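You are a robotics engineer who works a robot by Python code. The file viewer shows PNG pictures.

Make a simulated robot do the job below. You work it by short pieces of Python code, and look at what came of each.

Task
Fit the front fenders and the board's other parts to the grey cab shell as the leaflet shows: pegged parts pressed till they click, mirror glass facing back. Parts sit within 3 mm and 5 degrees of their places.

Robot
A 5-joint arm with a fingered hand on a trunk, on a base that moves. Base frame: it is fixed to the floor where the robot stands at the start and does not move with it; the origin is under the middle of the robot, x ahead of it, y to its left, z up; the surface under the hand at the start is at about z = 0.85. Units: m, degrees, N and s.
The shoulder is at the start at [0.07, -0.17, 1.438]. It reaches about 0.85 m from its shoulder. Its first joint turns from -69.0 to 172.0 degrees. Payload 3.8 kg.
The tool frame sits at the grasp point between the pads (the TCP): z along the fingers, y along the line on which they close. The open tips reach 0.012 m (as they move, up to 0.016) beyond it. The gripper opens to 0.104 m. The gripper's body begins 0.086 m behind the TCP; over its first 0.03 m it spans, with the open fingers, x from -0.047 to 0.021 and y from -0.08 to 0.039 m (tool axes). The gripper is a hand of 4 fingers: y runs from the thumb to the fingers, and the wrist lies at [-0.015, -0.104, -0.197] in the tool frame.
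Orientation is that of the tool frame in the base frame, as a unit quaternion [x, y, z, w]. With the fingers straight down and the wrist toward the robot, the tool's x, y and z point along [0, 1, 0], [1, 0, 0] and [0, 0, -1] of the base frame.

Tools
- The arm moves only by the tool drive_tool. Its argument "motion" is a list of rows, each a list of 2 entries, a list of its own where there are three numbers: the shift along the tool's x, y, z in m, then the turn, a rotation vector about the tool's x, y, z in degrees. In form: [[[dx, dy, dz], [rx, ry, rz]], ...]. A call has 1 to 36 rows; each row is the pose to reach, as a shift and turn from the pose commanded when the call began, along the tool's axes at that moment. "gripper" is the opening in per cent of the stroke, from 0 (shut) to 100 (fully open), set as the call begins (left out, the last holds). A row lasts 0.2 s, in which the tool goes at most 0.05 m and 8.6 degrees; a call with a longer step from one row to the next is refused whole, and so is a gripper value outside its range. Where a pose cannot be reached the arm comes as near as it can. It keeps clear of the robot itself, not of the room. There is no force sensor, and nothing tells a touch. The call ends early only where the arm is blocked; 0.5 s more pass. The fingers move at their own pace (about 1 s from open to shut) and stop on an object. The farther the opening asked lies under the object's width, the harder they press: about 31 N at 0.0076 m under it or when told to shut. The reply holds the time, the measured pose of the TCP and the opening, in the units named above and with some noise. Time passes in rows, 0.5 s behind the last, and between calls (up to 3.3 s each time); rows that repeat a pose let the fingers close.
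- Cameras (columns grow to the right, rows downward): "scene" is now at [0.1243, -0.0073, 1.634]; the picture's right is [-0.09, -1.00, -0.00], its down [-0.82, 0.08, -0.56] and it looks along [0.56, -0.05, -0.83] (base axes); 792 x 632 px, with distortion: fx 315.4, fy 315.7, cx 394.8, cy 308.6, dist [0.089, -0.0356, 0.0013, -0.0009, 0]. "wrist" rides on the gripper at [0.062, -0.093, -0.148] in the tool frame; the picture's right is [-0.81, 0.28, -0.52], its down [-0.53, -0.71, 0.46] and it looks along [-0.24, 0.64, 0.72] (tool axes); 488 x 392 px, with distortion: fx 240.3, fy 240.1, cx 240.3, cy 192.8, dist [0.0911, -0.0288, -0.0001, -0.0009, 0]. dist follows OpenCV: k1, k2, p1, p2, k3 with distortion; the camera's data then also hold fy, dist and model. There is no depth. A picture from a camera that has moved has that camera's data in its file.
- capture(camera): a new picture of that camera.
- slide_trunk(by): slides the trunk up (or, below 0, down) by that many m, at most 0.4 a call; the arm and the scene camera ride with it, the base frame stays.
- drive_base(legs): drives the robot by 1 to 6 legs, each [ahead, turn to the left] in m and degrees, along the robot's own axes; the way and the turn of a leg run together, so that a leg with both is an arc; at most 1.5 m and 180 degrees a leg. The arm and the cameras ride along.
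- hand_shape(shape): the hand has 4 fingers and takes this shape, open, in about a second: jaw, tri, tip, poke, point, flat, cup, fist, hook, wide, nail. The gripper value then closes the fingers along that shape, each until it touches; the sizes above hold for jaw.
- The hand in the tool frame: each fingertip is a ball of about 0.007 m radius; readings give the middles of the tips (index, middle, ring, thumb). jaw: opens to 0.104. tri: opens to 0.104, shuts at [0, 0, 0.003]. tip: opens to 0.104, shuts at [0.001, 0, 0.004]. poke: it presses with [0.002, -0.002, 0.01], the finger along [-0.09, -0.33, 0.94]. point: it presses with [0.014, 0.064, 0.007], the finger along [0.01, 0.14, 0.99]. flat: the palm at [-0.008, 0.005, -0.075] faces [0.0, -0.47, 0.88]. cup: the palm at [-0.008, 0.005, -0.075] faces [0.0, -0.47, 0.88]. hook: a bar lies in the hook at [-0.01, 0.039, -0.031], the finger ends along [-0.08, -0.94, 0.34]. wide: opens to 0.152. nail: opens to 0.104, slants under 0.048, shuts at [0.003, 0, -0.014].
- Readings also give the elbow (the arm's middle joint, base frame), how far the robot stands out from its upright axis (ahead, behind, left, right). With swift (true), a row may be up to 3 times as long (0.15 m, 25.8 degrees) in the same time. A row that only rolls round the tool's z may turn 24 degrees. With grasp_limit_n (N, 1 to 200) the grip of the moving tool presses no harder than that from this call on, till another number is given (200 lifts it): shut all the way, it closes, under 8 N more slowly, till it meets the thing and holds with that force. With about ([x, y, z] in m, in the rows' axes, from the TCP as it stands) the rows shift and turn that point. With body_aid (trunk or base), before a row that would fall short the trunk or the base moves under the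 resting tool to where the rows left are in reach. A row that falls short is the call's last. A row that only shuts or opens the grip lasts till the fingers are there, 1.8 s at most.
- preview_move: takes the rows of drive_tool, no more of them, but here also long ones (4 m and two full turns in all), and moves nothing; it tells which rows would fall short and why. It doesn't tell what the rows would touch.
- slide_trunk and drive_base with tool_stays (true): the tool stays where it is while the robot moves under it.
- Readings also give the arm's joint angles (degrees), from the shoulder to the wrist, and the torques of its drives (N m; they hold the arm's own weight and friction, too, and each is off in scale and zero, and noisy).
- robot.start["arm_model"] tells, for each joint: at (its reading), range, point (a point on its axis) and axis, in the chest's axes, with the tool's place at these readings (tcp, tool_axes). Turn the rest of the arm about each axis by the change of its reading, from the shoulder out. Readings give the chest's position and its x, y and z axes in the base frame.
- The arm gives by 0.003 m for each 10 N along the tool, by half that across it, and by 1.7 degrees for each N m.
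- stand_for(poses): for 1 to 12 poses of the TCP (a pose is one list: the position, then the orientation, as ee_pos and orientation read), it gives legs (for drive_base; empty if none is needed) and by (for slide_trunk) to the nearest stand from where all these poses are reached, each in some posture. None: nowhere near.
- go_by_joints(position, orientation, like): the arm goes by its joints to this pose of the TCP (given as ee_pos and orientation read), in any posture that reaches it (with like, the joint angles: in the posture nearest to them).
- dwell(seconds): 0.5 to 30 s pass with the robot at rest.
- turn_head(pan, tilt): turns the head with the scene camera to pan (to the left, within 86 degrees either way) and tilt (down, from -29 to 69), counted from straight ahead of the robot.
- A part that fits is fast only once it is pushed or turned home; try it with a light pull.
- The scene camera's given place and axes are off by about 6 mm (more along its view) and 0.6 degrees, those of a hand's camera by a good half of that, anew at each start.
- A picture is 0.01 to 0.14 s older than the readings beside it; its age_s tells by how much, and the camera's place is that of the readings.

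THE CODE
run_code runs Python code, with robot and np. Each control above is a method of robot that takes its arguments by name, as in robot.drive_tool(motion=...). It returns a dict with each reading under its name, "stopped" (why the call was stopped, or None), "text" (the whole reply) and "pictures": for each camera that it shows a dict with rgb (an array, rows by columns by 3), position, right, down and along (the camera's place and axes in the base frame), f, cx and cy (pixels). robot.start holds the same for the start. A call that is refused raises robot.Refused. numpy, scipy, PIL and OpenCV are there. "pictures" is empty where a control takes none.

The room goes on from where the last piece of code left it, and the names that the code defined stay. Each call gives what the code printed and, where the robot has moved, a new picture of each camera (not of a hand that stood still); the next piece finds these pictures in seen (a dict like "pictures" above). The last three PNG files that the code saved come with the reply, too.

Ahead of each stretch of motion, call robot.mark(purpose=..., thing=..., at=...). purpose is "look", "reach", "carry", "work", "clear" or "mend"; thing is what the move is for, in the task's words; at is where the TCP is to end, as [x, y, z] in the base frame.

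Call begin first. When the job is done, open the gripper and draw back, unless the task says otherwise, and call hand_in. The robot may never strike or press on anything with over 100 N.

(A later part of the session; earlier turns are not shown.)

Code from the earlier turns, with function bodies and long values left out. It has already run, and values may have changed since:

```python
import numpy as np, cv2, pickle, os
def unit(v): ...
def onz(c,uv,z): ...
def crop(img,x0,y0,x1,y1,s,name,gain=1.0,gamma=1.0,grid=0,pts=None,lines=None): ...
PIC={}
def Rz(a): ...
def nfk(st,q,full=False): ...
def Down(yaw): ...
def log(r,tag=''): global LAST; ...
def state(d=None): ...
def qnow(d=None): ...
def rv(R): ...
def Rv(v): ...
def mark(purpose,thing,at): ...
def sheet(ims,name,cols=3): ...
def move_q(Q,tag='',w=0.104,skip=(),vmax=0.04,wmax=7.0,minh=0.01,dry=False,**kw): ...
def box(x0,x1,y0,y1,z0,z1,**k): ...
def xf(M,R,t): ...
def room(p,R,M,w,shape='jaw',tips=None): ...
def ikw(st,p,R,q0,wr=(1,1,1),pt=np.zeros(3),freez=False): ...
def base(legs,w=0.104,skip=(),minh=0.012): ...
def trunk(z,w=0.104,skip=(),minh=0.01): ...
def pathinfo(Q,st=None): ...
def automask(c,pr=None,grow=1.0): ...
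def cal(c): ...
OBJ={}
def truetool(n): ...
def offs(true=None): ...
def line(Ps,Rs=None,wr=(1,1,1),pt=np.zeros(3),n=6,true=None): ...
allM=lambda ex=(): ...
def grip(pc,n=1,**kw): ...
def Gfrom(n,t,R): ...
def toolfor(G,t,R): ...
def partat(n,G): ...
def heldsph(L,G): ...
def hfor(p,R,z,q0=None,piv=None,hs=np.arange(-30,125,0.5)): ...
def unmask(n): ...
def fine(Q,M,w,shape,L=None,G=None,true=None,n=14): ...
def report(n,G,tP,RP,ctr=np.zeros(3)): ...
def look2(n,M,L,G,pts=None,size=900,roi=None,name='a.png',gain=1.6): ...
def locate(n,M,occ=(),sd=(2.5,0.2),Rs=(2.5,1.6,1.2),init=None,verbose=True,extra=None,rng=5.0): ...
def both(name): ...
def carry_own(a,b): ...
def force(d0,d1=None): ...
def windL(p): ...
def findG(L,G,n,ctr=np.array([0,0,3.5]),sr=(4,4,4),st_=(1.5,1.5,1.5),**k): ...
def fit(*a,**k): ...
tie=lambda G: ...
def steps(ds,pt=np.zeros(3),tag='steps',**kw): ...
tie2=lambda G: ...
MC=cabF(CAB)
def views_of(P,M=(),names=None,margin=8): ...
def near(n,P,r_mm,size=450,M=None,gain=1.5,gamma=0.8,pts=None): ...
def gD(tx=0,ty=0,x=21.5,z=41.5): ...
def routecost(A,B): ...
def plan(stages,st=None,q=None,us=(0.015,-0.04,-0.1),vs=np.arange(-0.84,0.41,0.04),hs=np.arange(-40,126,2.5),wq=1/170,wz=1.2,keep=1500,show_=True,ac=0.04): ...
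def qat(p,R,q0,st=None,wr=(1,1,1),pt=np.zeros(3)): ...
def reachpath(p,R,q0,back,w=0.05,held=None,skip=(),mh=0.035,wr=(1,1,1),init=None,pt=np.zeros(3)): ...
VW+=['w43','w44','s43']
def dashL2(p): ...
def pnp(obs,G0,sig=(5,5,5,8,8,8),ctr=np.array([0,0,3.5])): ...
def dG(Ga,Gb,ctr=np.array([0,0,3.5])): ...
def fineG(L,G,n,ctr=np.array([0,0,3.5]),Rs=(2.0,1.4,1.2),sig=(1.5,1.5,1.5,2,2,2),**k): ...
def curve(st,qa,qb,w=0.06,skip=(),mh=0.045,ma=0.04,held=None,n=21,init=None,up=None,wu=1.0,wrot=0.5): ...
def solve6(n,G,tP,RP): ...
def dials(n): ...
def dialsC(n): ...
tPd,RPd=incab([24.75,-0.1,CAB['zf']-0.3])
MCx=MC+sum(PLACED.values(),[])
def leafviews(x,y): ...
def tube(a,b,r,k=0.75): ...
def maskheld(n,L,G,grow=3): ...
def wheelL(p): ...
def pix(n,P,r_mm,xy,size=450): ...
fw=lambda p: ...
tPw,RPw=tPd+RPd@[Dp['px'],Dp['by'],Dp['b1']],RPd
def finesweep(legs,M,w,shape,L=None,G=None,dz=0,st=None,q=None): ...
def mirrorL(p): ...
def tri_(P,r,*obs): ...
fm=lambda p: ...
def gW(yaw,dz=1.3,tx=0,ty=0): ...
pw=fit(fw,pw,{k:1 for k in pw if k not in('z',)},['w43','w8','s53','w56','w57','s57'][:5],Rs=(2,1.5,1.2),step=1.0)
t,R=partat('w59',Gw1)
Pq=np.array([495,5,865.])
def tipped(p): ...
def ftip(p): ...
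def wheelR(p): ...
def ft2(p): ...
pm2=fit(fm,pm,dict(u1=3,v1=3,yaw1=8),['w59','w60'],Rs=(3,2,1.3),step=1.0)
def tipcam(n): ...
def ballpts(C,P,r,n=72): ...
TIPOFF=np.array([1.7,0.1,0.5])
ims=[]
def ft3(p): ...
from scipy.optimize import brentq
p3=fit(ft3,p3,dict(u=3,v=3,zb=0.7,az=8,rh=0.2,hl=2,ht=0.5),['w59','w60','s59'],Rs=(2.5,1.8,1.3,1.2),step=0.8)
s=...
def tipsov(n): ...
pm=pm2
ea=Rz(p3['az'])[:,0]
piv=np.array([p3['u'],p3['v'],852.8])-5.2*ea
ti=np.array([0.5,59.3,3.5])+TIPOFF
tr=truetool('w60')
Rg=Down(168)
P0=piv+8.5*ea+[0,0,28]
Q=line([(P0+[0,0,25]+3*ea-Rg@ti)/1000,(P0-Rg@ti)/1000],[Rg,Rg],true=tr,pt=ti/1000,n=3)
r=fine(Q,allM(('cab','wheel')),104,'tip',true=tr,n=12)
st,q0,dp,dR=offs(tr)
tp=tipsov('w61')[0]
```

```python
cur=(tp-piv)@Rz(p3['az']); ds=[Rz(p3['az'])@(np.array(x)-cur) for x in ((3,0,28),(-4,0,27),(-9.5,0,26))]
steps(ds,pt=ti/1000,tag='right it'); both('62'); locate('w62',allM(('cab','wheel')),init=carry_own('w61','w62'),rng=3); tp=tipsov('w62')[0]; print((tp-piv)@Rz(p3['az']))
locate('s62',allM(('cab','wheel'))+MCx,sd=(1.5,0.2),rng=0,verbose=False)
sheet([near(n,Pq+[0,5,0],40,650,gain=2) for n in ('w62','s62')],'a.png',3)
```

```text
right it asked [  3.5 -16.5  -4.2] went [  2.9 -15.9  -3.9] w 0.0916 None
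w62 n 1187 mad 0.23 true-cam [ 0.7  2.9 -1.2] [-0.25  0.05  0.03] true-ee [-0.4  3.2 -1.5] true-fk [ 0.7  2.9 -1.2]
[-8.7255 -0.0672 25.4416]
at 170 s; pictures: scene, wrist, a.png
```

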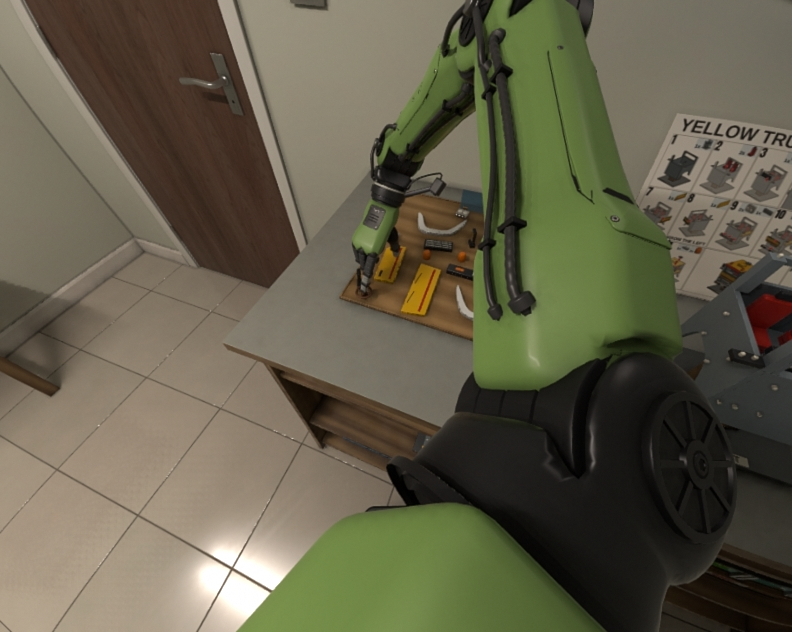

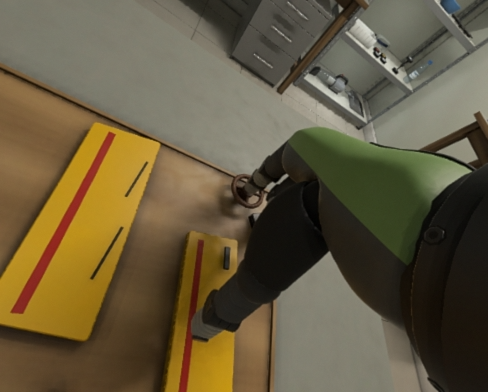

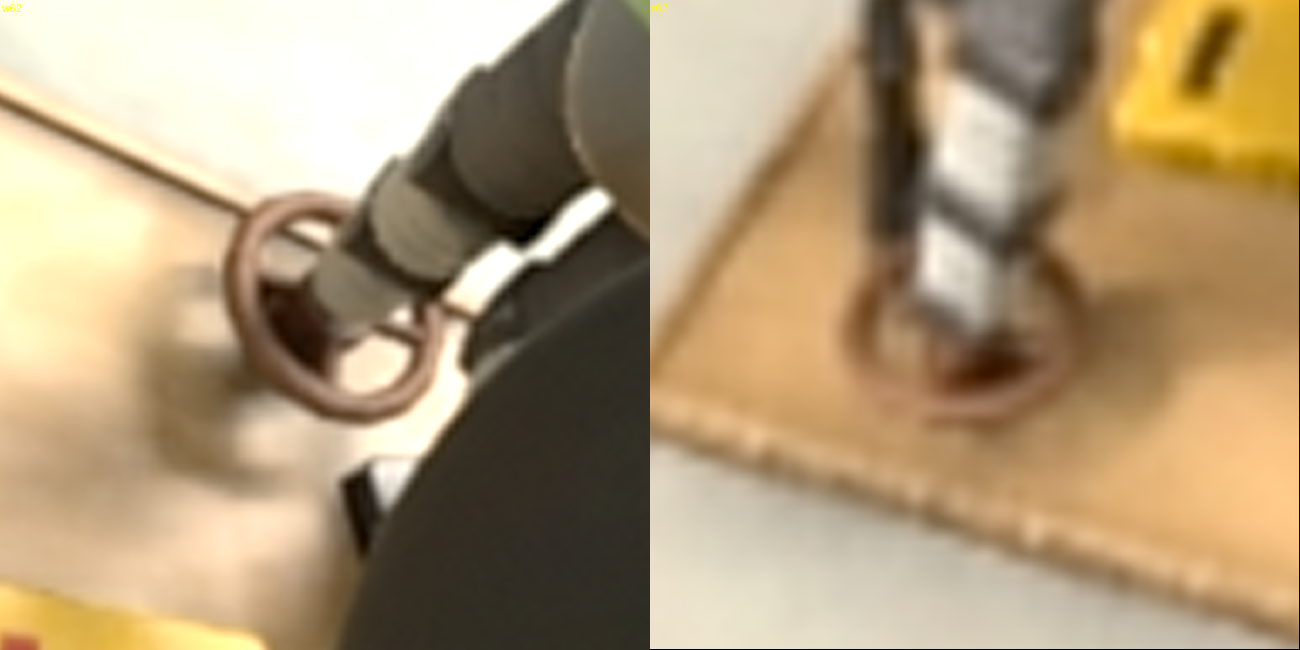

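```python
c=cal('w62'); P=Pq+[0,5,0]
cc=onz(c,pix('w62',P,40,(337,305),650),0.8665)[0]*1000; sp=onz(c,[pix('w62',P,40,q,650) for q in ((412,340),(328,385),(262,272))],0.8665)*1000; print(cc,[np.degrees(np.arctan2(*(s_-cc)[[1,0]])).round(1) for s_ in sp])
PIC['w62']['mask'][:]=False; automask(PIC['w62'],grow=0.0)
pw2=dict(pw); pw2.update(u=cc[0],v=cc[1],yaw=np.degrees(np.arctan2(*(sp[1]-cc)[[1,0]])),z=853,zc=13.6,H=15.1,rs=1.0,R=15.8,r=2.2)
pw2=fit(fw,pw2,dict(u=2,v=2,yaw=4,zc=1,R=0.5,r=0.3),['w62','s62'],Rs=(2.5,1.6,1.2),step=0.8)
sheet([near(n,P,32,600,gain=2,M=fw(pw2)+fm(pm)) for n in ('w62','s62')],'a.png',3)
Lw=wheelL(pw2); tW,RW=np.array([pw2['u'],pw2['v'],pw2['z']]),Rz(pw2['yaw'])
rim=[box(467,471,-381,56,848,857.5),box(467,891,53,57,848,857.5)]
def gW(yaw,dz=0.3,tx=0,ty=0):
    Rt=Down(yaw)@Rv([tx,ty,0]); pt=np.array([0,0,pw2['zc']+dz])-Rt@(np.array([0.4,-1.0,3.6])+TIPOFF); return (-Rt.T@pt,Rt.T)
for y in (130,140,150,160,170):
  for ty in (0,15):
    p,R=toolfor(gW(y-pw2['yaw'],ty=ty),tW,RW); print(y,ty,{k:v for k,v in room(p*1000,R,allM(('cab','wheel'))+rim,44,'tip').items() if v<15})
```

```text
[492.0345  10.7115 866.5   ] [np.float64(88.2), np.float64(0.5), np.float64(-90.3)]
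u=492.48(0.20) v=10.21(0.16) yaw=3.10(1.58) zc=13.79(0.27) R=16.03(0.07) r=2.35(0.06)
   w62:n105/0.19 s62:n36/0.42
130 0 {'index': 2.9, 'middle': 9.1, 'ring': 1.7}
130 15 {'index': 2.9, 'middle': 1.0, 'ring': -6.0}
140 0 {'index': 2.7, 'middle': 10.6, 'ring': 2.1}
140 15 {'index': 2.7, 'middle': 2.7, 'ring': -4.3}
150 0 {'index': 2.7, 'middle': 12.3, 'ring': 2.9}
150 15 {'index': 2.7, 'middle': 4.9, 'ring': 0.6}
160 0 {'index': 3.1, 'middle': 14.1, 'ring': 5.4}
160 15 {'index': 3.2, 'middle': 7.5, 'ring': 5.2, 'thumb': 14.1}
170 0 {'index': 3.6, 'ring': 8.8, 'thumb': 13.1}
170 15 {'index': 3.6, 'middle': 10.4, 'ring': 9.5, 'thumb': 8.7}
at 170 s; pictures: a.png
```

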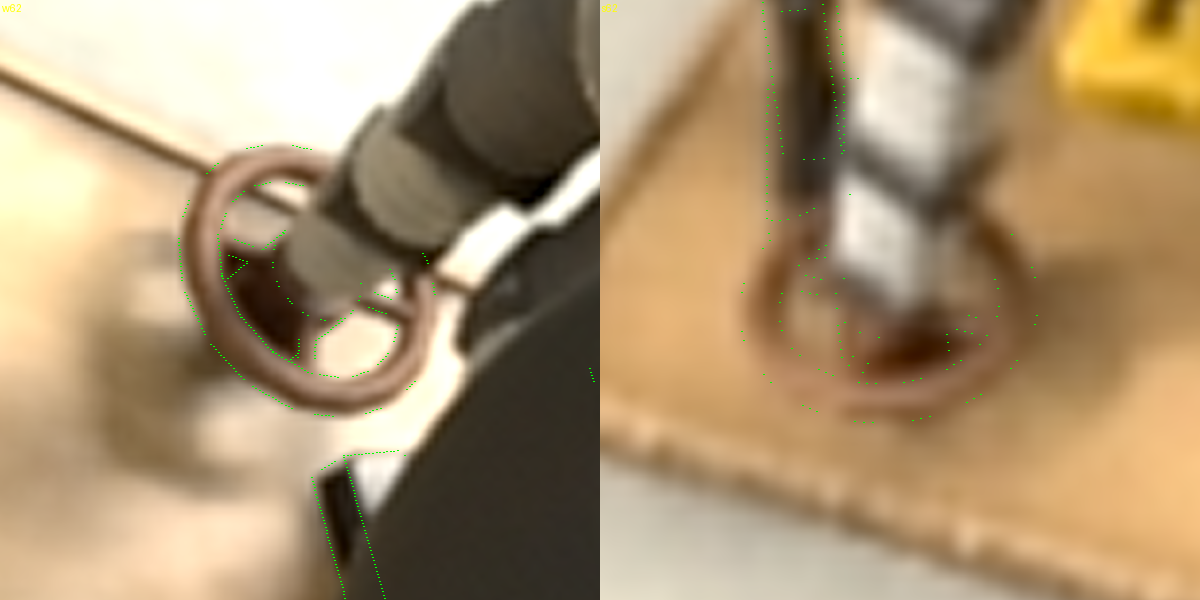

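```python
OBJ['wheel'].p=dict(pw2); OBJ['wheel'].skip=set(VW)
Gw0=gW(168-pw2['yaw']); pk,Rk=toolfor(Gw0,tW,RW); tr=truetool('w62'); mark('mend','steering wheel',pk)
Q=line([0.5*(tr[0]+pk)+[0,0,0.018],pk+[0,0,0.02],pk+[0,0,0.009]],[Rk]*3,true=tr,n=3,wr=(3,1,0.3)); fine(Q,allM(('cab',))+rim,44,'tip',true=tr,n=12); fine(Q[:4],allM(('cab',))+rim,90,'tip',true=tr,n=12)
move_q(Q,'over wheel',w=0.046,skip=('parts',),vmax=0.018,minh=0.002,gripper=44); both('63'); locate('w63',allM(('cab',)),init=carry_own('w62','w63'),rng=3)
pw3=fit(fw,pw2,dict(u=1,v=1,yaw=4,zc=0.5),['w62','s62','w63'],Rs=(2,1.5,1.2),step=0.8)
tW,RW=np.array([pw3['u'],pw3['v'],pw3['z']]),Rz(pw3['yaw']); Lw=wheelL(pw3); pw2=pw3; OBJ['wheel'].p=dict(pw2)
print(((tipsov('w63')-tW)@Rz(168))[[0,3]]); near('w63',tW+[0,0,14],45,700,M=fw(pw3),gain=2,pts=tipsov('w63')).save('a.png')
```

```text
orientation left over (tool axes) [  0.76  -0.35 -26.98]
room {'index': 6.7, 'middle': 10.9, 'ring': 10.5, 'thumb': 2.1, 'palm': 57.8, 'wrist': 88.4, 'cam': 133.5}
room {'index': 1.6, 'middle': 10.9, 'ring': 10.5, 'thumb': 16.0, 'palm': 57.8, 'wrist': 106.8, 'cam': 156.1}
7 rows {'hand': 0.021, 'at': 0.99, 'arm': 0.104, 'self': 0.24, 'qm': 0.3} every row is in reach
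t 173.2 stop None | st [ 0.0198 -0.2773 67.1215  1.1715] q [-59.8 146.6  81.6  67.1  27. ] 
  tcp [0.4927 0.009  0.8811] y [-0.9658 -0.2589 -0.0166] z [ 0.0131  0.0153 -0.9998] w 0.0437 tip
w63 n 1069 mad 0.31 true-cam [-0.5  3.2 -0.9] [-0.07 -0.03  0.01] true-ee [-2.   3.4 -1.5] true-fk [-0.5  3.2 -0.9]
u=492.41(0.12) v=10.13(0.07) yaw=5.80(0.53) zc=13.84(0.18)
   w62:n109/0.27 s62:n37/0.34 w63:n198/0.35
[[ 27.8016  12.9159  22.408 ]
 [-26.1566 -14.8739  23.2926]]
at 173 s; pictures: scene, wrist, a.png
```

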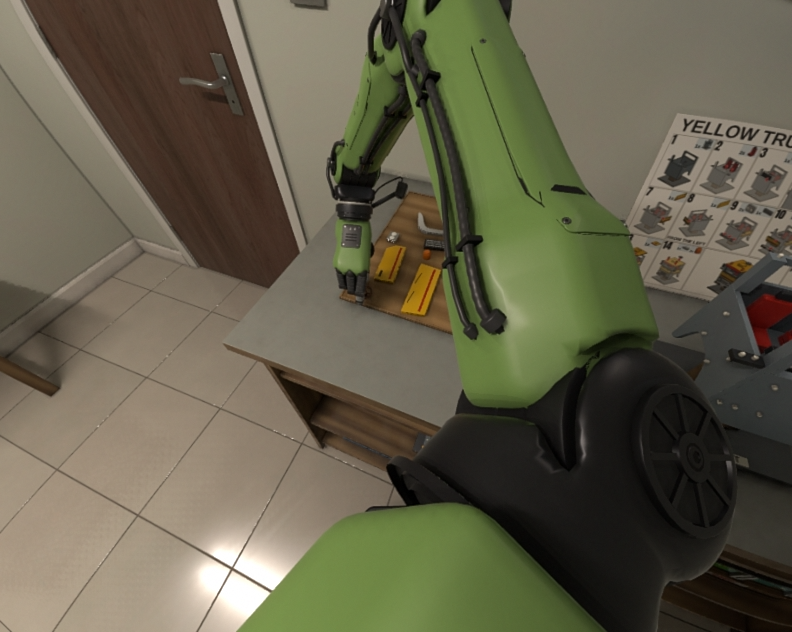

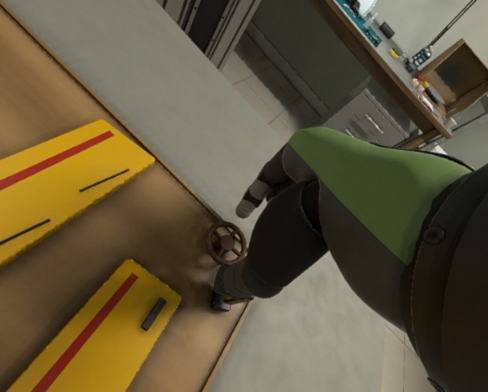

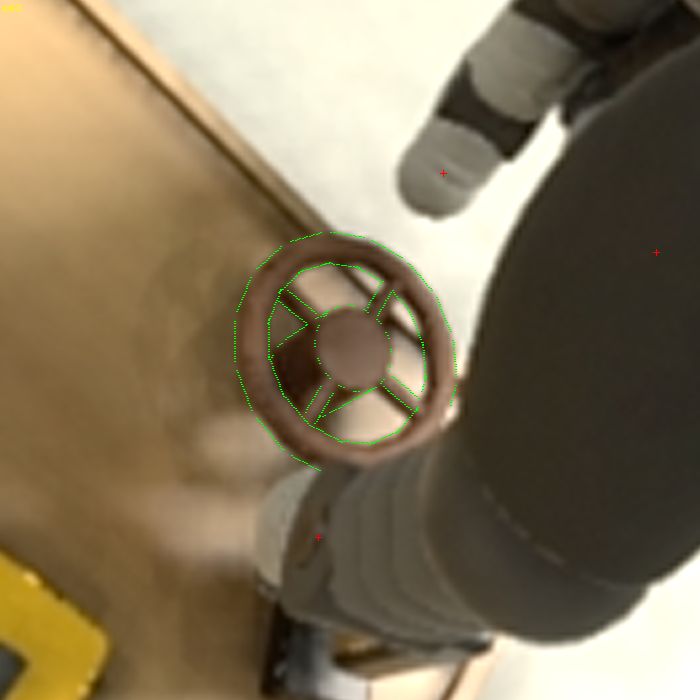

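```python
tr=truetool('w63'); st,q0,dp,dR=offs(tr)
pmx=fit(fm,pm,dict(u1=2,v1=2,yaw1=5),['w63'],Rs=(2.5,1.6,1.2),step=1.0)
Gw0=gW(168-pw2['yaw']); pk,Rk=toolfor(Gw0,tW,RW); pt_=(np.array([0.4,-1.0,3.6])+TIPOFF)/1000
for y in (160,168,175):
    p,R=toolfor(gW(y-pw2['yaw']),tW,RW)
    q=ikw(st,p-dp,dR.T@R,q0,wr=(3,0.05,3),pt=pt_); P,RR=nfk(st,q); print(y,q.round(1),rv(R.T@dR@RR).round(1),{k:v for k,v in room((P+dp)*1000,dR@RR,allM(('cab','wheel'))+rim,44,'tip').items() if v<15})
    x=ikw(st,p-dp,dR.T@R,q0,pt=pt_,freez=True); print('   trunk',x.round(1),hfor(p-dp,R,st[3],q0))
```

```text
u1=518.73(0.15) v1=31.77(0.15) yaw1=-59.94(1.31)
   w63:n110/0.51
160 [-45.5 122.6 101.7  35.   39.6] [  0.  -16.8   0. ] {'index': 3.2, 'ring': 13.6}
   trunk [-45.6 134.   91.9  54.8  56.8 111.9] [(np.float64(69.95969365693067), array([-51.6536, 129.4838,  90.9151,  50.3226,  52.7171]))]
168 [-45.  119.6 101.7  36.9  27.7] [  0. -24.   0.] {'index': 3.6, 'thumb': 14.3}
   trunk [-46.6 136.8  89.4  60.5  51.3 111. ] [(np.float64(70.22750818080834), array([-53.7279, 132.0644,  88.3317,  55.1029,  46.8723]))]
175 [-42.9 110.6 102.4  38.1  10.1] [  0.1 -37.8   0. ] {'index': 3.7, 'thumb': 11.8}
   trunk [-48.5 139.3  87.2  64.4  45.8 111. ] [(np.float64(70.17374457254053), array([-55.6408, 134.8067,  86.195 ,  58.8882,  41.7106]))]
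at 173 s; pictures: none, as the robot has not moved
```

```python
Gw0=gW(160-pw2['yaw'],ty=-16.8); pk,Rk=toolfor(Gw0,tW,RW)
RPw=RPd@Rz(-90); pl_=toolfor(Gw0,tPw,RPw); print(pl_[1][:,1].round(2),pl_[1][:,2].round(2),room(pl_[0]*1000,pl_[1],MCx,36,'tip'))
S=plan([dict(poses=[(*pl_,0,'place')],ws=0.2,zmax=1.42)])
Q=line([pk+[0,0,0.009],pk],[Rk]*2,true=tr,n=4,wr=(3,0.3,3),pt=pt_); fine(Q,allM(('cab',))+rim,44,'tip',true=tr,n=16); fine(Q,allM(('cab','wheel'))+rim,44,'tip',true=tr,n=16); fine(Q[3:],fm(pm),44,'tip',true=tr,n=16)
```

```text
[0.45 0.9  0.  ] [ 0.26 -0.13 -0.96] {'index': 6.2, 'middle': 28.1, 'ring': 36.4, 'thumb': 0.3, 'palm': 18.0, 'wrist': 65.4, 'cam': 98.4}
cost 1.98
  place          u 0.015 v -0.28 h  -5 z 1.210 q [-26. 137. 120.  13.  79.] sens [-2.6 -1.9  0.7] arm 0.097 [[0.0, -72.12]]
orientation left over (tool axes) [ 0.   -0.03  0.  ]
room {'index': 3.2, 'middle': 20.9, 'ring': 13.6, 'thumb': 1.6, 'palm': 62.4, 'wrist': 87.9, 'cam': 118.5}
room {'index': 3.2, 'middle': 20.9, 'ring': 13.6, 'thumb': 1.6, 'palm': 62.4, 'wrist': 87.9, 'cam': 118.5}
room {'index': 36.4, 'middle': 20.9, 'ring': 13.6, 'thumb': 1.6, 'palm': 62.4, 'wrist': 87.9, 'cam': 132.7}
at 173 s; pictures: none, as the robot has not moved
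```

```python
Gw0=gW(168-pw2['yaw'],ty=-24); pk,Rk=toolfor(Gw0,tW,RW)
pl_=toolfor(Gw0,tPw,RPw); r=room(pl_[0]*1000,pl_[1],MCx,36,'tip'); print(pl_[1][:,1].round(2),pl_[1][:,2].round(2),r); assert min(r.values())>0.8 and r['palm']>8
S=plan([dict(poses=[(*pl_,0,'place')],ws=0.2,zmax=1.42)])
Q=line([pk+[0,0,0.008],pk],[Rk]*2,true=tr,n=4,wr=(3,0.3,3),pt=pt_); r=fine(Q,allM(('cab',))+rim,44,'tip',true=tr,n=16); assert min(r.values())>1.5 and np.abs(line.err).max()<1.5
mark('mend','steering wheel',pk)
move_q(Q,'around wheel',w=0.046,skip=('parts',),vmax=0.012,minh=-0.002); both('64'); locate('w64',allM(('cab',)),init=carry_own('w63','w64'),rng=3)
Gm=fineG(Lw,Gfrom('w64',tW,RW),'w64',sig=(1,1,0.3,0.3,0.3,2)); t,R=partat('w64',Gm); print(t-tW)
tp=tipsov('w64')[[0,3]]; print((tp-t)@Rz(168)); near('w64',tW+[0,0,14],45,700,M=fw(pw3),gain=2,pts=tp).save('a.png')
```

```text
[0.32 0.95 0.  ] [ 0.39 -0.13 -0.91] {'index': 3.6, 'middle': 21.4, 'ring': 40.3, 'thumb': 1.9, 'palm': 7.4, 'wrist': 61.7, 'cam': 92.8}
Traceback (most recent call last):
  File "code149", line 2, in <module>
    pl_=toolfor(Gw0,tPw,RPw); r=room(pl_[0]*1000,pl_[1],MCx,36,'tip'); print(pl_[1][:,1].round(2),pl_[1][:,2].round(2),r); assert min(r.values())>0.8 and r['palm']>8
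                                                                                                                                  ^^^^^^^^^^^^^^^^^^^^^^^^^^^^^^^^^^^
AssertionError
at 173 s; pictures: none, as the robot has not moved
```

```python
p,R=toolfor(gW(164-pw2['yaw']),tW,RW); q=ikw(st,p-dp,dR.T@R,q0,wr=(3,0.05,3),pt=pt_); ty_=rv(R.T@dR@nfk(st,q)[1])[1]; print(ty_)
Gw0=gW(164-pw2['yaw'],ty=ty_); pk,Rk=toolfor(Gw0,tW,RW)
pl_=toolfor(Gw0,tPw,RPw); r=room(pl_[0]*1000,pl_[1],MCx,36,'tip'); print(r); assert min(r.values())>0.7 and r['palm']>10
Q=line([pk+[0,0,0.008],pk],[Rk]*2,true=tr,n=4,wr=(3,0.3,3),pt=pt_); r=fine(Q,allM(('cab',))+rim,44,'tip',true=tr,n=16); assert min(r.values())>1.5 and np.abs(line.err).max()<1.5
mark('mend','steering wheel',pk)
move_q(Q,'around wheel',w=0.046,skip=('parts',),vmax=0.012,minh=-0.002); both('64'); locate('w64',allM(('cab',)),init=carry_own('w63','w64'),rng=3)
Gm=fineG(Lw,Gfrom('w64',tW,RW),'w64',sig=(1,1,0.3,0.3,0.3,2)); t,R=partat('w64',Gm); print(t-tW)
tp=tipsov('w64')[[0,3]]; print((tp-t)@Rz(164)); near('w64',tW+[0,0,14],45,700,M=fw(pw3),gain=2,pts=tp).save('a.png')
```

```text
-19.95550468880198
{'index': 5.5, 'middle': 27.9, 'ring': 40.1, 'thumb': 1.0, 'palm': 12.8, 'wrist': 63.9, 'cam': 95.7}
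orientation left over (tool axes) [ 0.   -0.04 -0.  ]
room {'index': 3.4, 'middle': 22.4, 'ring': 15.8, 'thumb': 1.6, 'palm': 64.7, 'wrist': 87.9, 'cam': 112.6}
9 rows {'hand': 0.011, 'at': 0.99, 'arm': 0.087, 'self': 0.241, 'qm': 0.4} every row is in reach
t 175.3 stop None | st [ 0.0197 -0.2775 67.1215  1.1718] q [-45.3 121.5 101.6  36.   34.2] 
  tcp [0.4934 0.008  0.8725] y [-0.9595  0.2817  0.0005] z [ 0.0957  0.3275 -0.94  ] w 0.0446 tip
w64 n 727 mad 0.36 true-cam [ 0.3  2.1 -0.3] [-0.28  0.17  0.08] true-ee [-0.5  1.7  0.3] true-fk [ 0.3  2.1 -0.3]
tx=-0.05(0.12) ty=0.19(0.18) tz=-0.06(0.28) rx=-0.12(0.26) ry=0.10(0.24) rz=-0.07(0.67)
   w64:n128/0.24
   change in hand: at ctr [-0.   0.2 -0.1] deg [-0.1  0.1 -0.1]
[-0.2072  0.0562  0.0703]
[[ 28.8656   0.4253  15.7116]
 [-31.8347   0.3546  15.5934]]
at 175 s; pictures: scene, wrist, a.png
```

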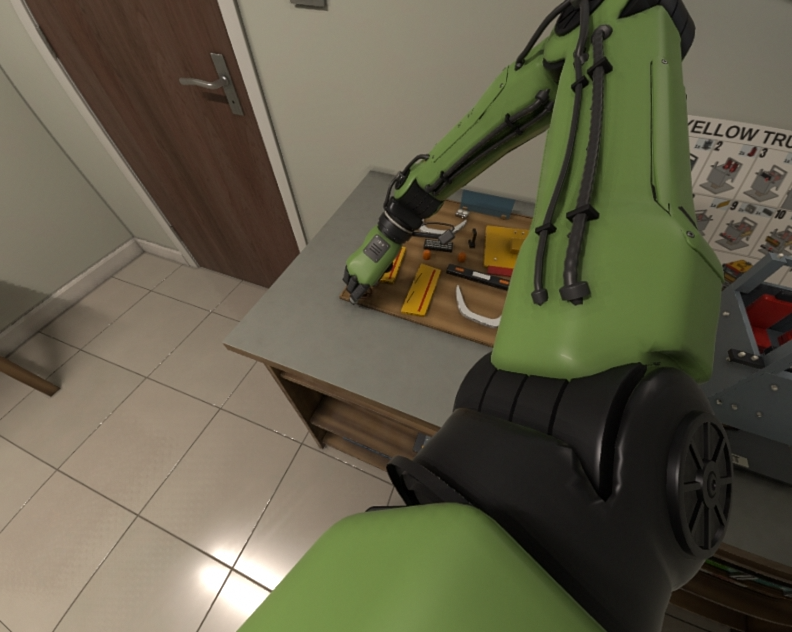

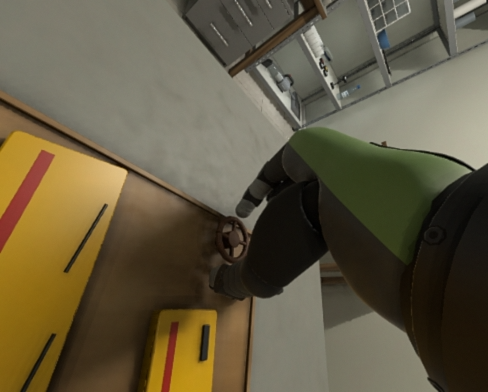

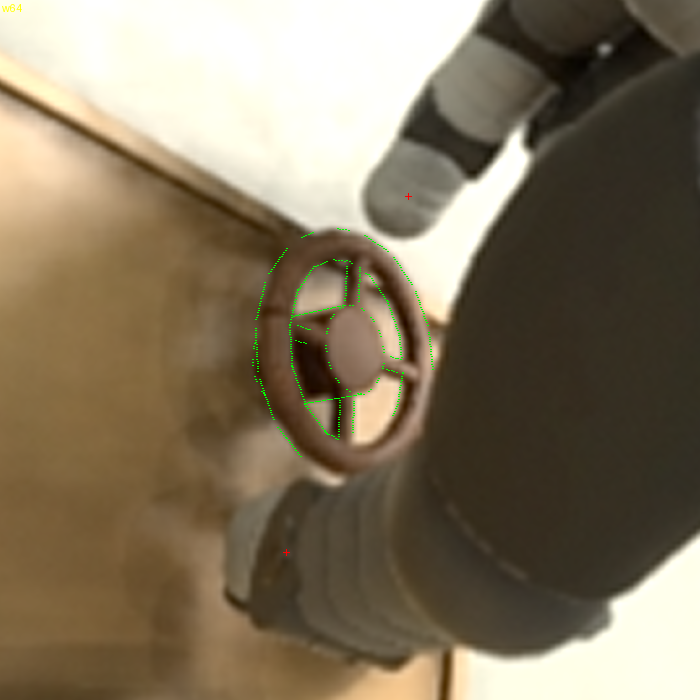

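```python
ea2=Rz(164)[:,0]
steps([np.r_[(1.0*ea2)[:2]-0.3*Rz(164)[:2,1],-2.0]],pt=pt_); both('65'); locate('w65',allM(('cab',)),init=carry_own('w64','w65'),rng=2)
Gm=fineG(Lw,Gfrom('w65',tW,RW),'w65',sig=(1,1,0.3,0.3,0.3,2)); t,R=partat('w65',Gm); tp=(tipsov('w65')[[0,3]]-t)@Rz(164); print(tp)
assert abs(tp[:,2].mean()-13.8)<1.0 and abs(tp[:,1].mean())<1.2
grip(0,grasp_limit_n=5); both('66'); locate('w66',allM(('cab','wheel')),init=carry_own('w65','w66'),rng=0,sd=(0.8,0.1))
Gw=findG(Lw,Gm,'w66',sr=(3,3,3),st_=(1.2,1.2,1)); t,R=partat('w66',Gw); print(t-tW,rv(RW.T@R)); tp=tipsov('w66')[[0,3]]; print((tp-t)@R@Rz(164-pw2['yaw']))
sheet([near(n,tW+[0,0,14],36,650,gain=2.2) for n in ('w65','w66')]+[near('w66',tW+[0,0,14],36,650,M=xf(Lw,R,t),gain=2.2,pts=tp)],'a.png',3)
```

```text
steps asked [-0.9  0.6 -2. ] went [-0.5 -0.1 -0.9] w 0.0446 None
w65 n 744 mad 0.39 true-cam [-0.6  2.4 -1.1] [-0.34  0.17  0.19] true-ee [ 0.1  2.8 -0. ] true-fk [-0.6  2.4 -1.1]
tx=-0.00(0.12) ty=0.12(0.18) tz=-0.03(0.27) rx=-0.04(0.26) ry=0.14(0.24) rz=-0.46(0.76)
   w65:n131/0.23
   change in hand: at ctr [-0.   0.1 -0. ] deg [-0.   0.1 -0.5]
[[ 30.3641   0.6183  13.7975]
 [-30.3347   0.4339  14.1872]]
grip None 0.0313 [[-0.0001, 0.0222, 0.0038], [-0.0078, -0.0041, -0.0495], [-0.0249, -0.0065, -0.0577], [0.0002, -0.0216, 0.0033]]
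w66 n 672 mad 0.39 true-cam [-1.4  2.3 -1.2] [-0.22  0.17  0.12] true-ee [-0.1  2.8 -0. ] true-fk [-1.4  2.3 -1.2]
tx=0.18(0.40) ty=0.27(0.65) tz=-0.71(1.03) rx=-0.17(0.73) ry=-3.04(0.62) rz=0.30(1.25)
   w66:n96/0.18
   change in hand: at ctr [-0.4  1.7 -1.4] deg [0.1 0.6 0.6]
[-1.6187  0.3942  1.4105] [-0.5157  0.2509 -0.2468]
[[ 21.2439   0.4034  11.8045]
 [-22.5528   0.7865  12.4986]]
at 177 s; pictures: scene, wrist, a.png
```

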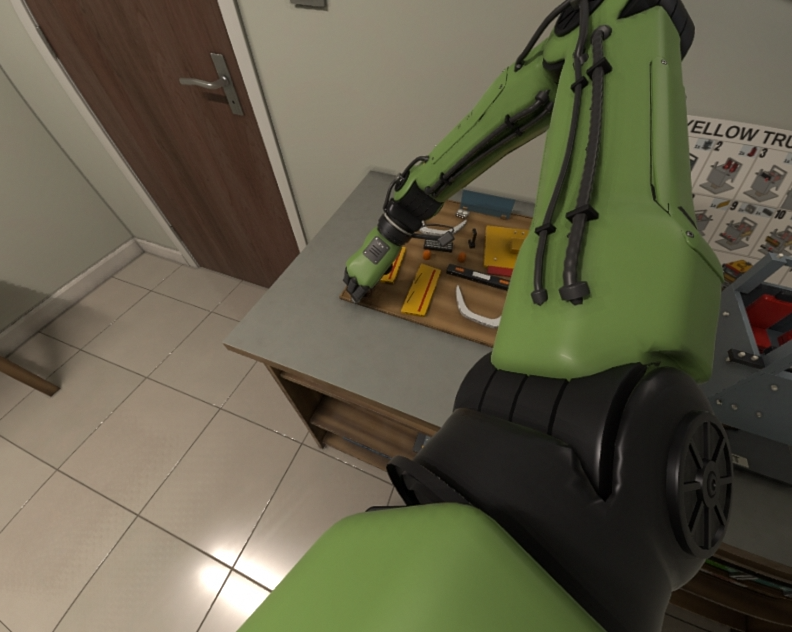

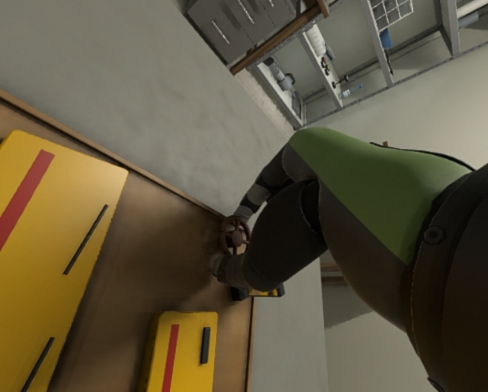

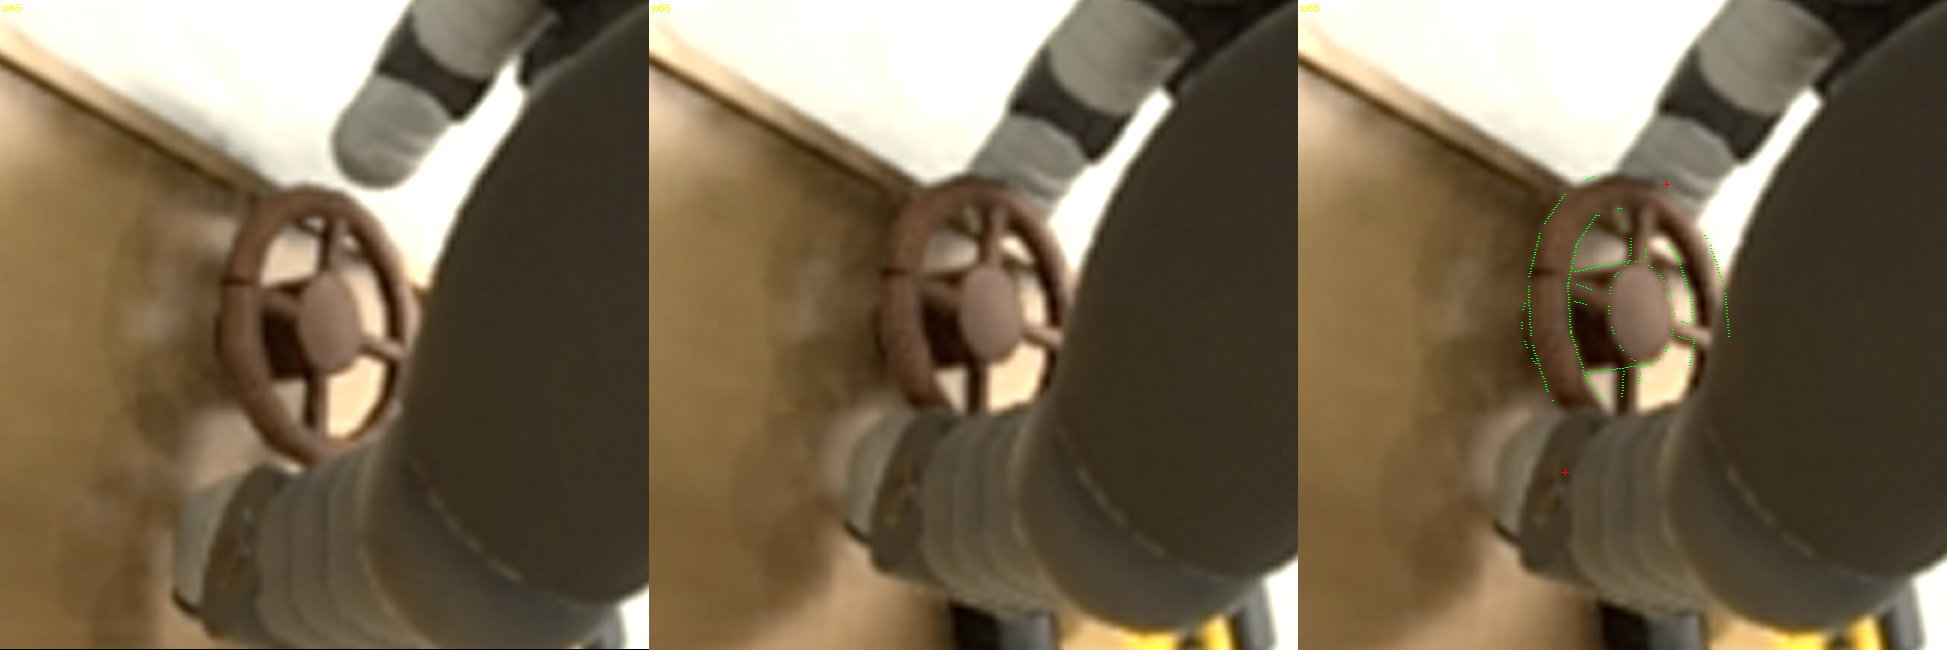

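```python
mark('carry','steering wheel',toolfor(Gw,tPw,RPw)[0])
steps([(0,0,4),(0,0,10),(0,0,18),(0,0,26),(0,0,34),(0,0,42),(0,0,48)],pt=pt_); both('67'); print(LAST['fingertips'])
Gw1=findG(Lw,Gw,'w67',sr=(3,4,3),st_=(1.2,1.2,1)); t,R=partat('w67',Gw1); tp=tipsov('w67')[[0,3]]; print((tp-t)@R@Rz(164-pw2['yaw']))
sheet([near('w66',partat('w66',Gw)[0]+[0,0,14],36,650,gain=2.2),near('w67',t+[0,0,14],36,650,gain=2.2),near('w67',t+[0,0,14],36,650,M=xf(Lw,R,t),gain=2.2,pts=tp)],'a.png',3)
```

```text
steps asked [ 0  0 48] went [-0.   0.2 48. ] w 0.0277 None
[[-0.0006, 0.0219, 0.0044], [-0.0083, -0.0033, -0.0569], [-0.0252, -0.005, -0.064], [0.0002, -0.0216, 0.0033]]
tx=-0.17(0.33) ty=-0.17(0.56) tz=-0.28(0.86) rx=-0.42(0.60) ry=-0.93(0.50) rz=5.69(1.09)
   w67:n104/0.22
   change in hand: at ctr [-0.2  0.  -0.7] deg [ 1.8 -0.6  6.9]
[[ 20.6482   2.44    10.4373]
 [-22.624   -1.9179  12.0576]]
at 179 s; pictures: scene, wrist, a.png
```

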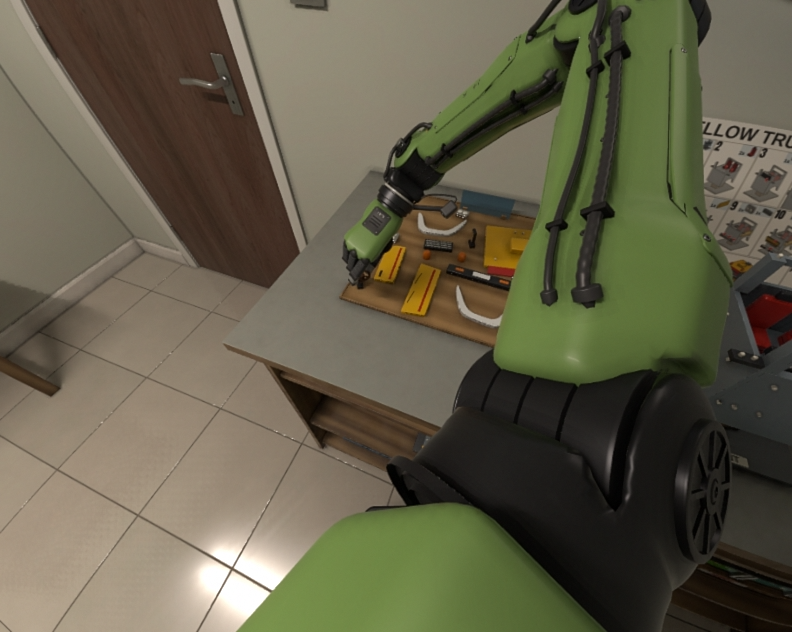

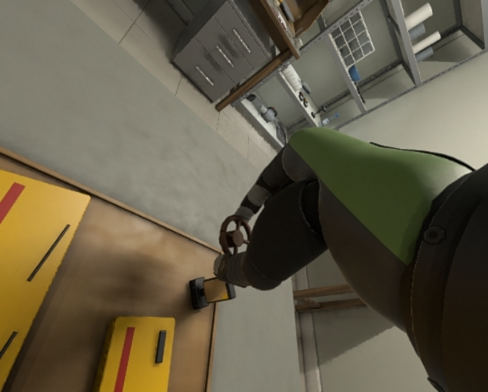

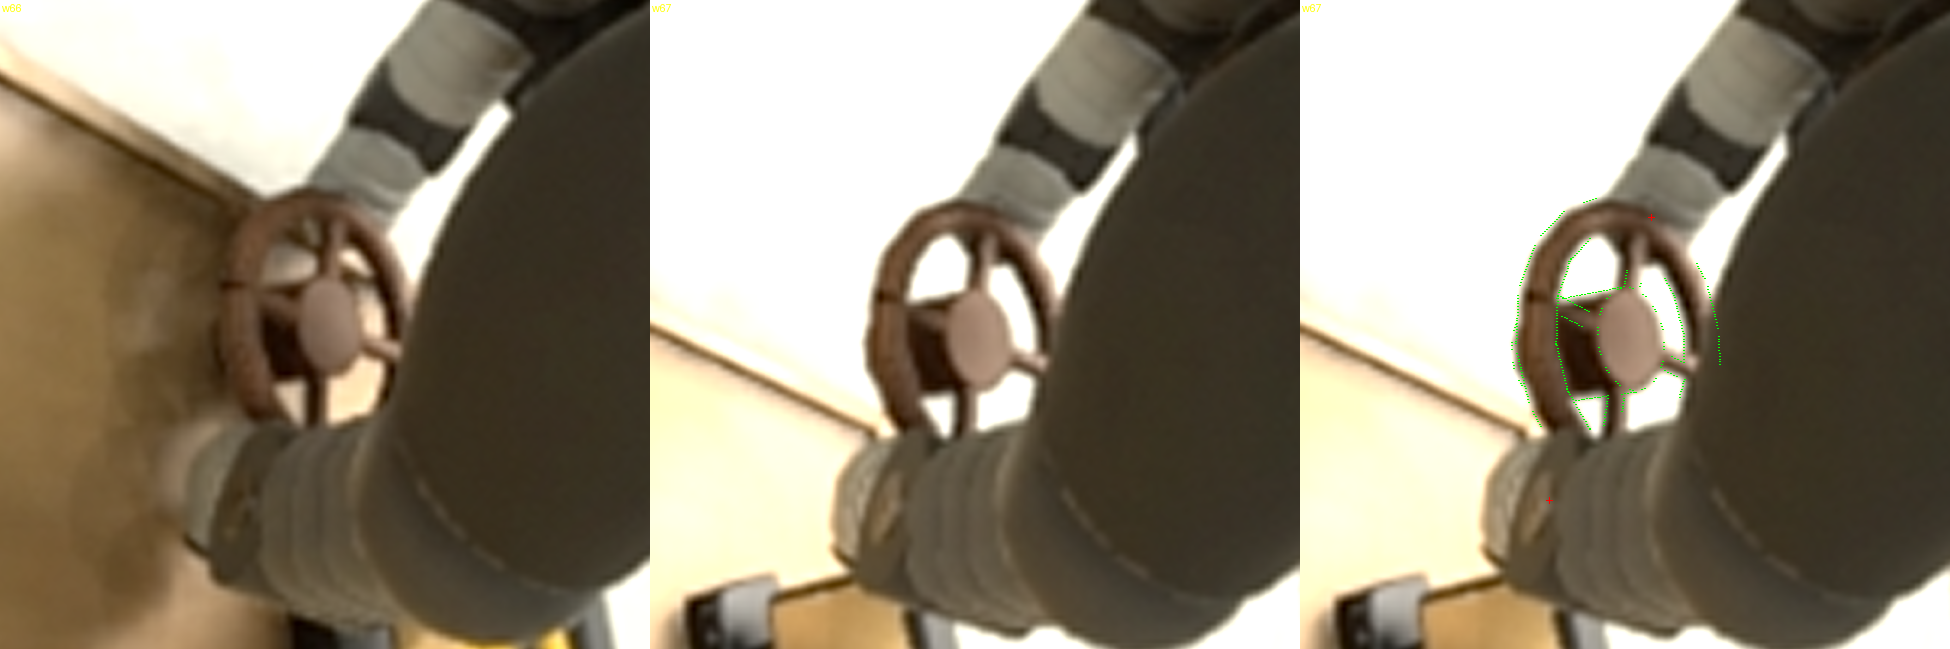

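```python
pw2['rs']=1.15; Lw=wheelL(pw2); rc=np.array([0,0,pw2['zc']])
c0=Gw[0]+Gw[1]@rc+np.array([0,-0.3,0.4])
tieW=lambda G:(G[0]+G[1]@rc-c0)/0.5
Gw=fineG(Lw,Gw1,'w67',extra=tieW); t,R=partat('w67',Gw); tp=tipsov('w67')[[0,3]]; print((tp-t)@R@Rz(164-pw2['yaw']))
pP,RP=toolfor(Gw,tPw,RPw); print(RP[:,1].round(2),RP[:,2].round(2),room(pP*1000,RP,MCx,30,'tip',LAST['fingertips']))
S=plan([dict(poses=[(pP,RP,0,'place')],ws=0.2,zmax=1.39)],vs=np.array([-5.]))
zc_=S[0][3]+0.09; hs_=heldsph(Lw,Gw); mark('carry','steering wheel',pP)
trunk(zc_,w=0.03,skip=('parts',))
Q=curve(state(),qnow(),S[0][4:9],0.03,held=hs_,up=Gw[1][:,2])[3::4]; pathinfo(Q)
move_q(Q,'carry wheel',w=0.03,wmax=6,vmax=0.03)
legs=[[0,S[0][2]-state()[2]]]; assert finesweep(legs,MCx,30,'tip',Lw,Gw)>8
base(legs,w=0.03)
both('68'); Gw1=findG(Lw,Gw,'w68',sr=(2,3,2),st_=(1,1,1),extra=tieW); maskheld('w68',Lw,Gw1); locate('w68',MCx); unmask('w68'); report('w68',Gw1,tPw,RPw)
look2('w68',MCx,Lw,Gw1,roi=(60,120,330,392),size=1000);
```

```text
tx=-0.06(0.15) ty=0.19(0.24) tz=0.33(0.36) rx=0.40(0.56) ry=-0.07(0.43) rz=1.66(0.88)
   w67:n105/0.20
   change in hand: at ctr [-0.1  0.2  0.3] deg [ 0.4 -0.1  1.7]
[[ 20.3243   3.2177  10.6593]
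 [-22.7939  -2.4219  12.4225]]
[ 0.23  0.97 -0.02] [ 0.32 -0.1  -0.94] {'index': 2.6, 'middle': 20.4, 'ring': 36.2, 'thumb': 1.1, 'palm': 8.1, 'wrist': 59.5, 'cam': 87.6}
cost 1.77
  place          u 0.021 v -0.28 h  -5 z 1.220 q [-27. 134. 118.  20.  64.] sens [-2.8 -1.9  0.8] arm 0.093 [[0.0, -72.13]]
trunk None [ 0.0207 -0.2772 67.1215  1.3119]
most lean of the held part 7.0
path len 0.101 direct 0.098 via [0.48 0.04 1.08] [0.46 0.05 1.1 ] [0.44 0.06 1.11]
6 rows {'hand': 0.113, 'at': 0.0, 'arm': 0.13, 'self': 0.247, 'qm': 13.1} every row is in reach
t 183.2 stop None | st [ 0.0206 -0.2773 67.1215  1.3099] q [-26.9 133.8 118.2  20.7  64.4] 
  tcp [0.4289 0.0617 1.1265] y [-0.855   0.5183 -0.0178] z [ 0.1893  0.28   -0.9411] w 0.0287 tip
fine sweep {'hand': 46.5, 'part': 45.4}
{'hand': 0.023, 'arm': 0.168, 'umax': 0.021, 'end': array([ 0.0206, -0.2773, -5.    ,  1.3099])}
base None [ 0.0201 -0.2775 -5.0258  1.3102]
tx=0.08(0.16) ty=0.02(0.26) tz=0.51(0.37) rx=0.77(0.62) ry=2.01(0.49) rz=1.21(0.95)
   w68:n110/0.21
   change in hand: at ctr [-0.6  0.2 -0.2] deg [-0.2 -0.2 -1.5]
w68 n 2209 mad 0.32 true-cam [-0.2 -0.2 -0.8] [ 0.03 -0.14 -0.06] true-ee [ 0.2 -0.4 -1.3] true-fk [-0.2 -0.2 -0.8]
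w68 part off its place (part axes): mm [ 0.2   0.34 92.15] deg [ 0.13 -0.51  1.74]
at 187 s; pictures: scene, wrist, a.png
```

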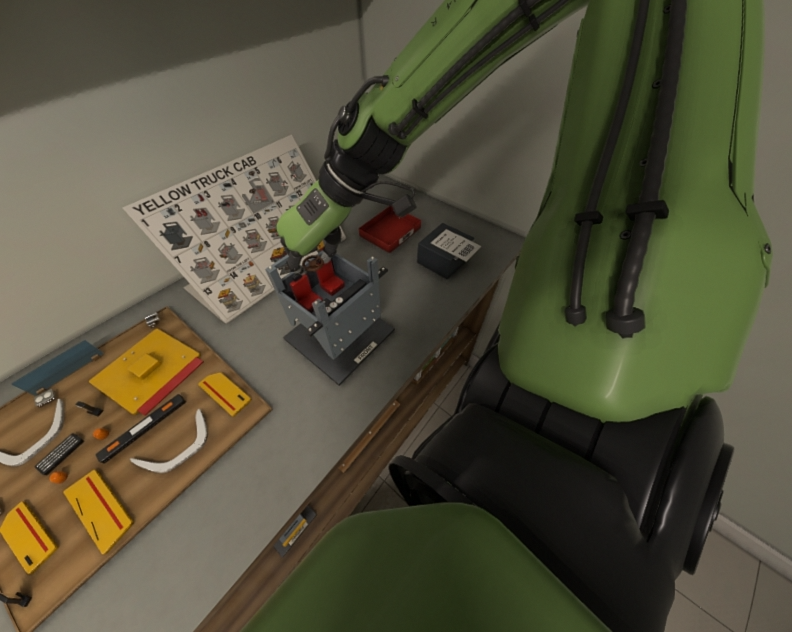

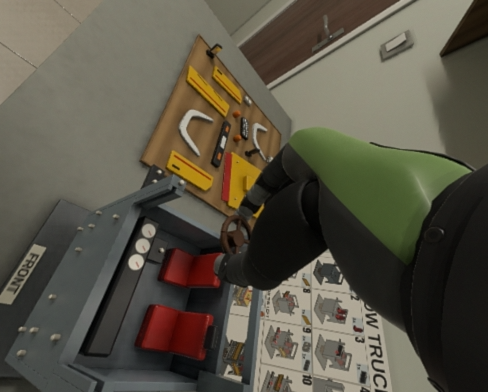

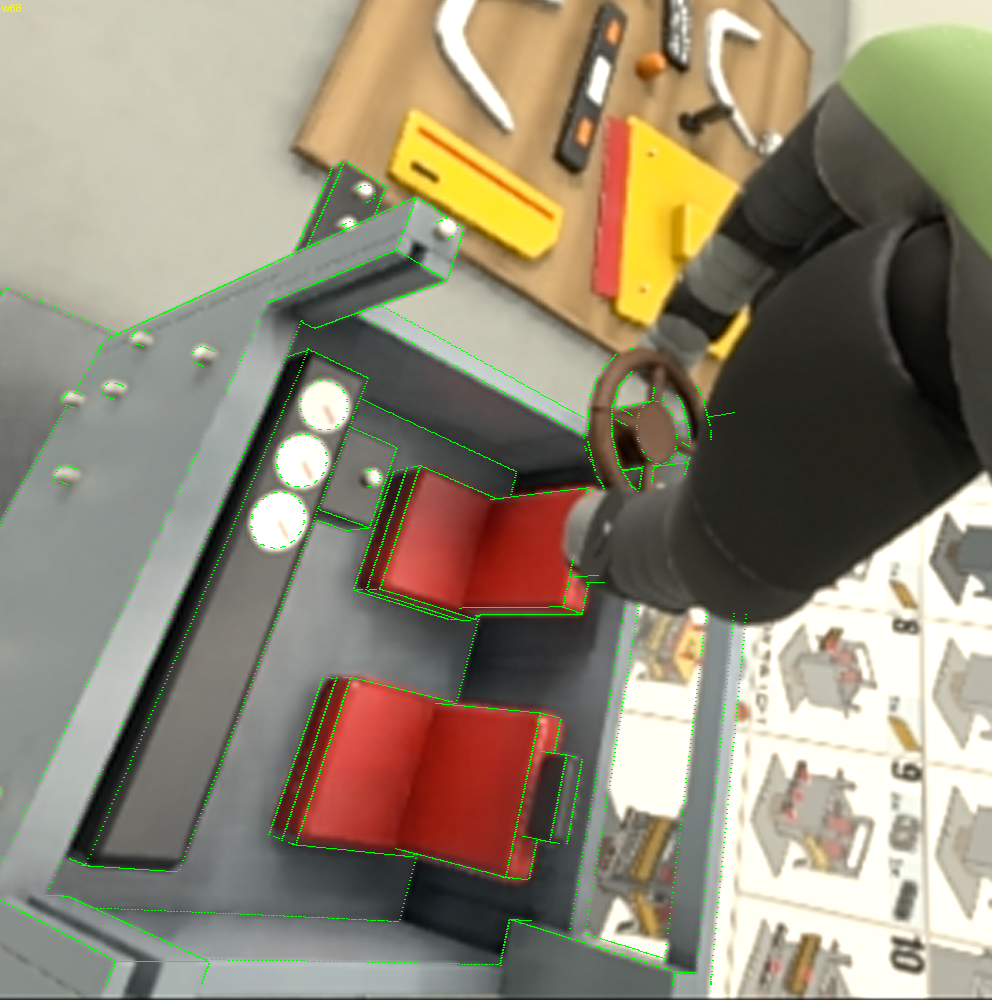

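```python
Gw=Gw1; t,R=partat('w68',Gw); Mh=xf(Lw,R,t)
locate('s68',MCx+allM(('cab','wheel')),occ=Mh,sd=(1.5,0.2),rng=0,verbose=False); locate('s68',MCx,occ=Mh,sd=(1.,0.02),rng=0,verbose=False,init=PIC['s68']['own']); print(PIC['s68']['own'].round(2))
pt68,Rt68=truetool('w68'); tips=LAST['fingertips']
for d in (40,60,82,92): print(d,room(pt68*1000-[0,0,d],Rt68,MCx,30,'tip',tips))
sheet([near('s68',t+[0,0,10],36,650,gain=2),near('s68',t+[0,0,10],36,650,M=Mh,gain=2),crop(cal('s68'),250,170,400,320,4.3,None,1.8,0.8)],'a.png',3)
```

```text
[ 0.05  0.72 -0.83  0.01  0.02 -0.  ]
40 {'index': 25.9, 'middle': 38.4, 'ring': 57.2, 'thumb': 49.3, 'palm': 58.5, 'wrist': 105.6, 'cam': 132.9}
60 {'index': 16.7, 'middle': 29.5, 'ring': 47.5, 'thumb': 29.5, 'palm': 38.7, 'wrist': 87.3, 'cam': 116.4}
82 {'index': 6.6, 'middle': 23.4, 'ring': 42.6, 'thumb': 8.5, 'palm': 17.2, 'wrist': 67.9, 'cam': 96.4}
92 {'index': 2.1, 'middle': 19.9, 'ring': 35.9, 'thumb': 0.9, 'palm': 7.6, 'wrist': 59.4, 'cam': 87.5}
at 187 s; pictures: a.png
```

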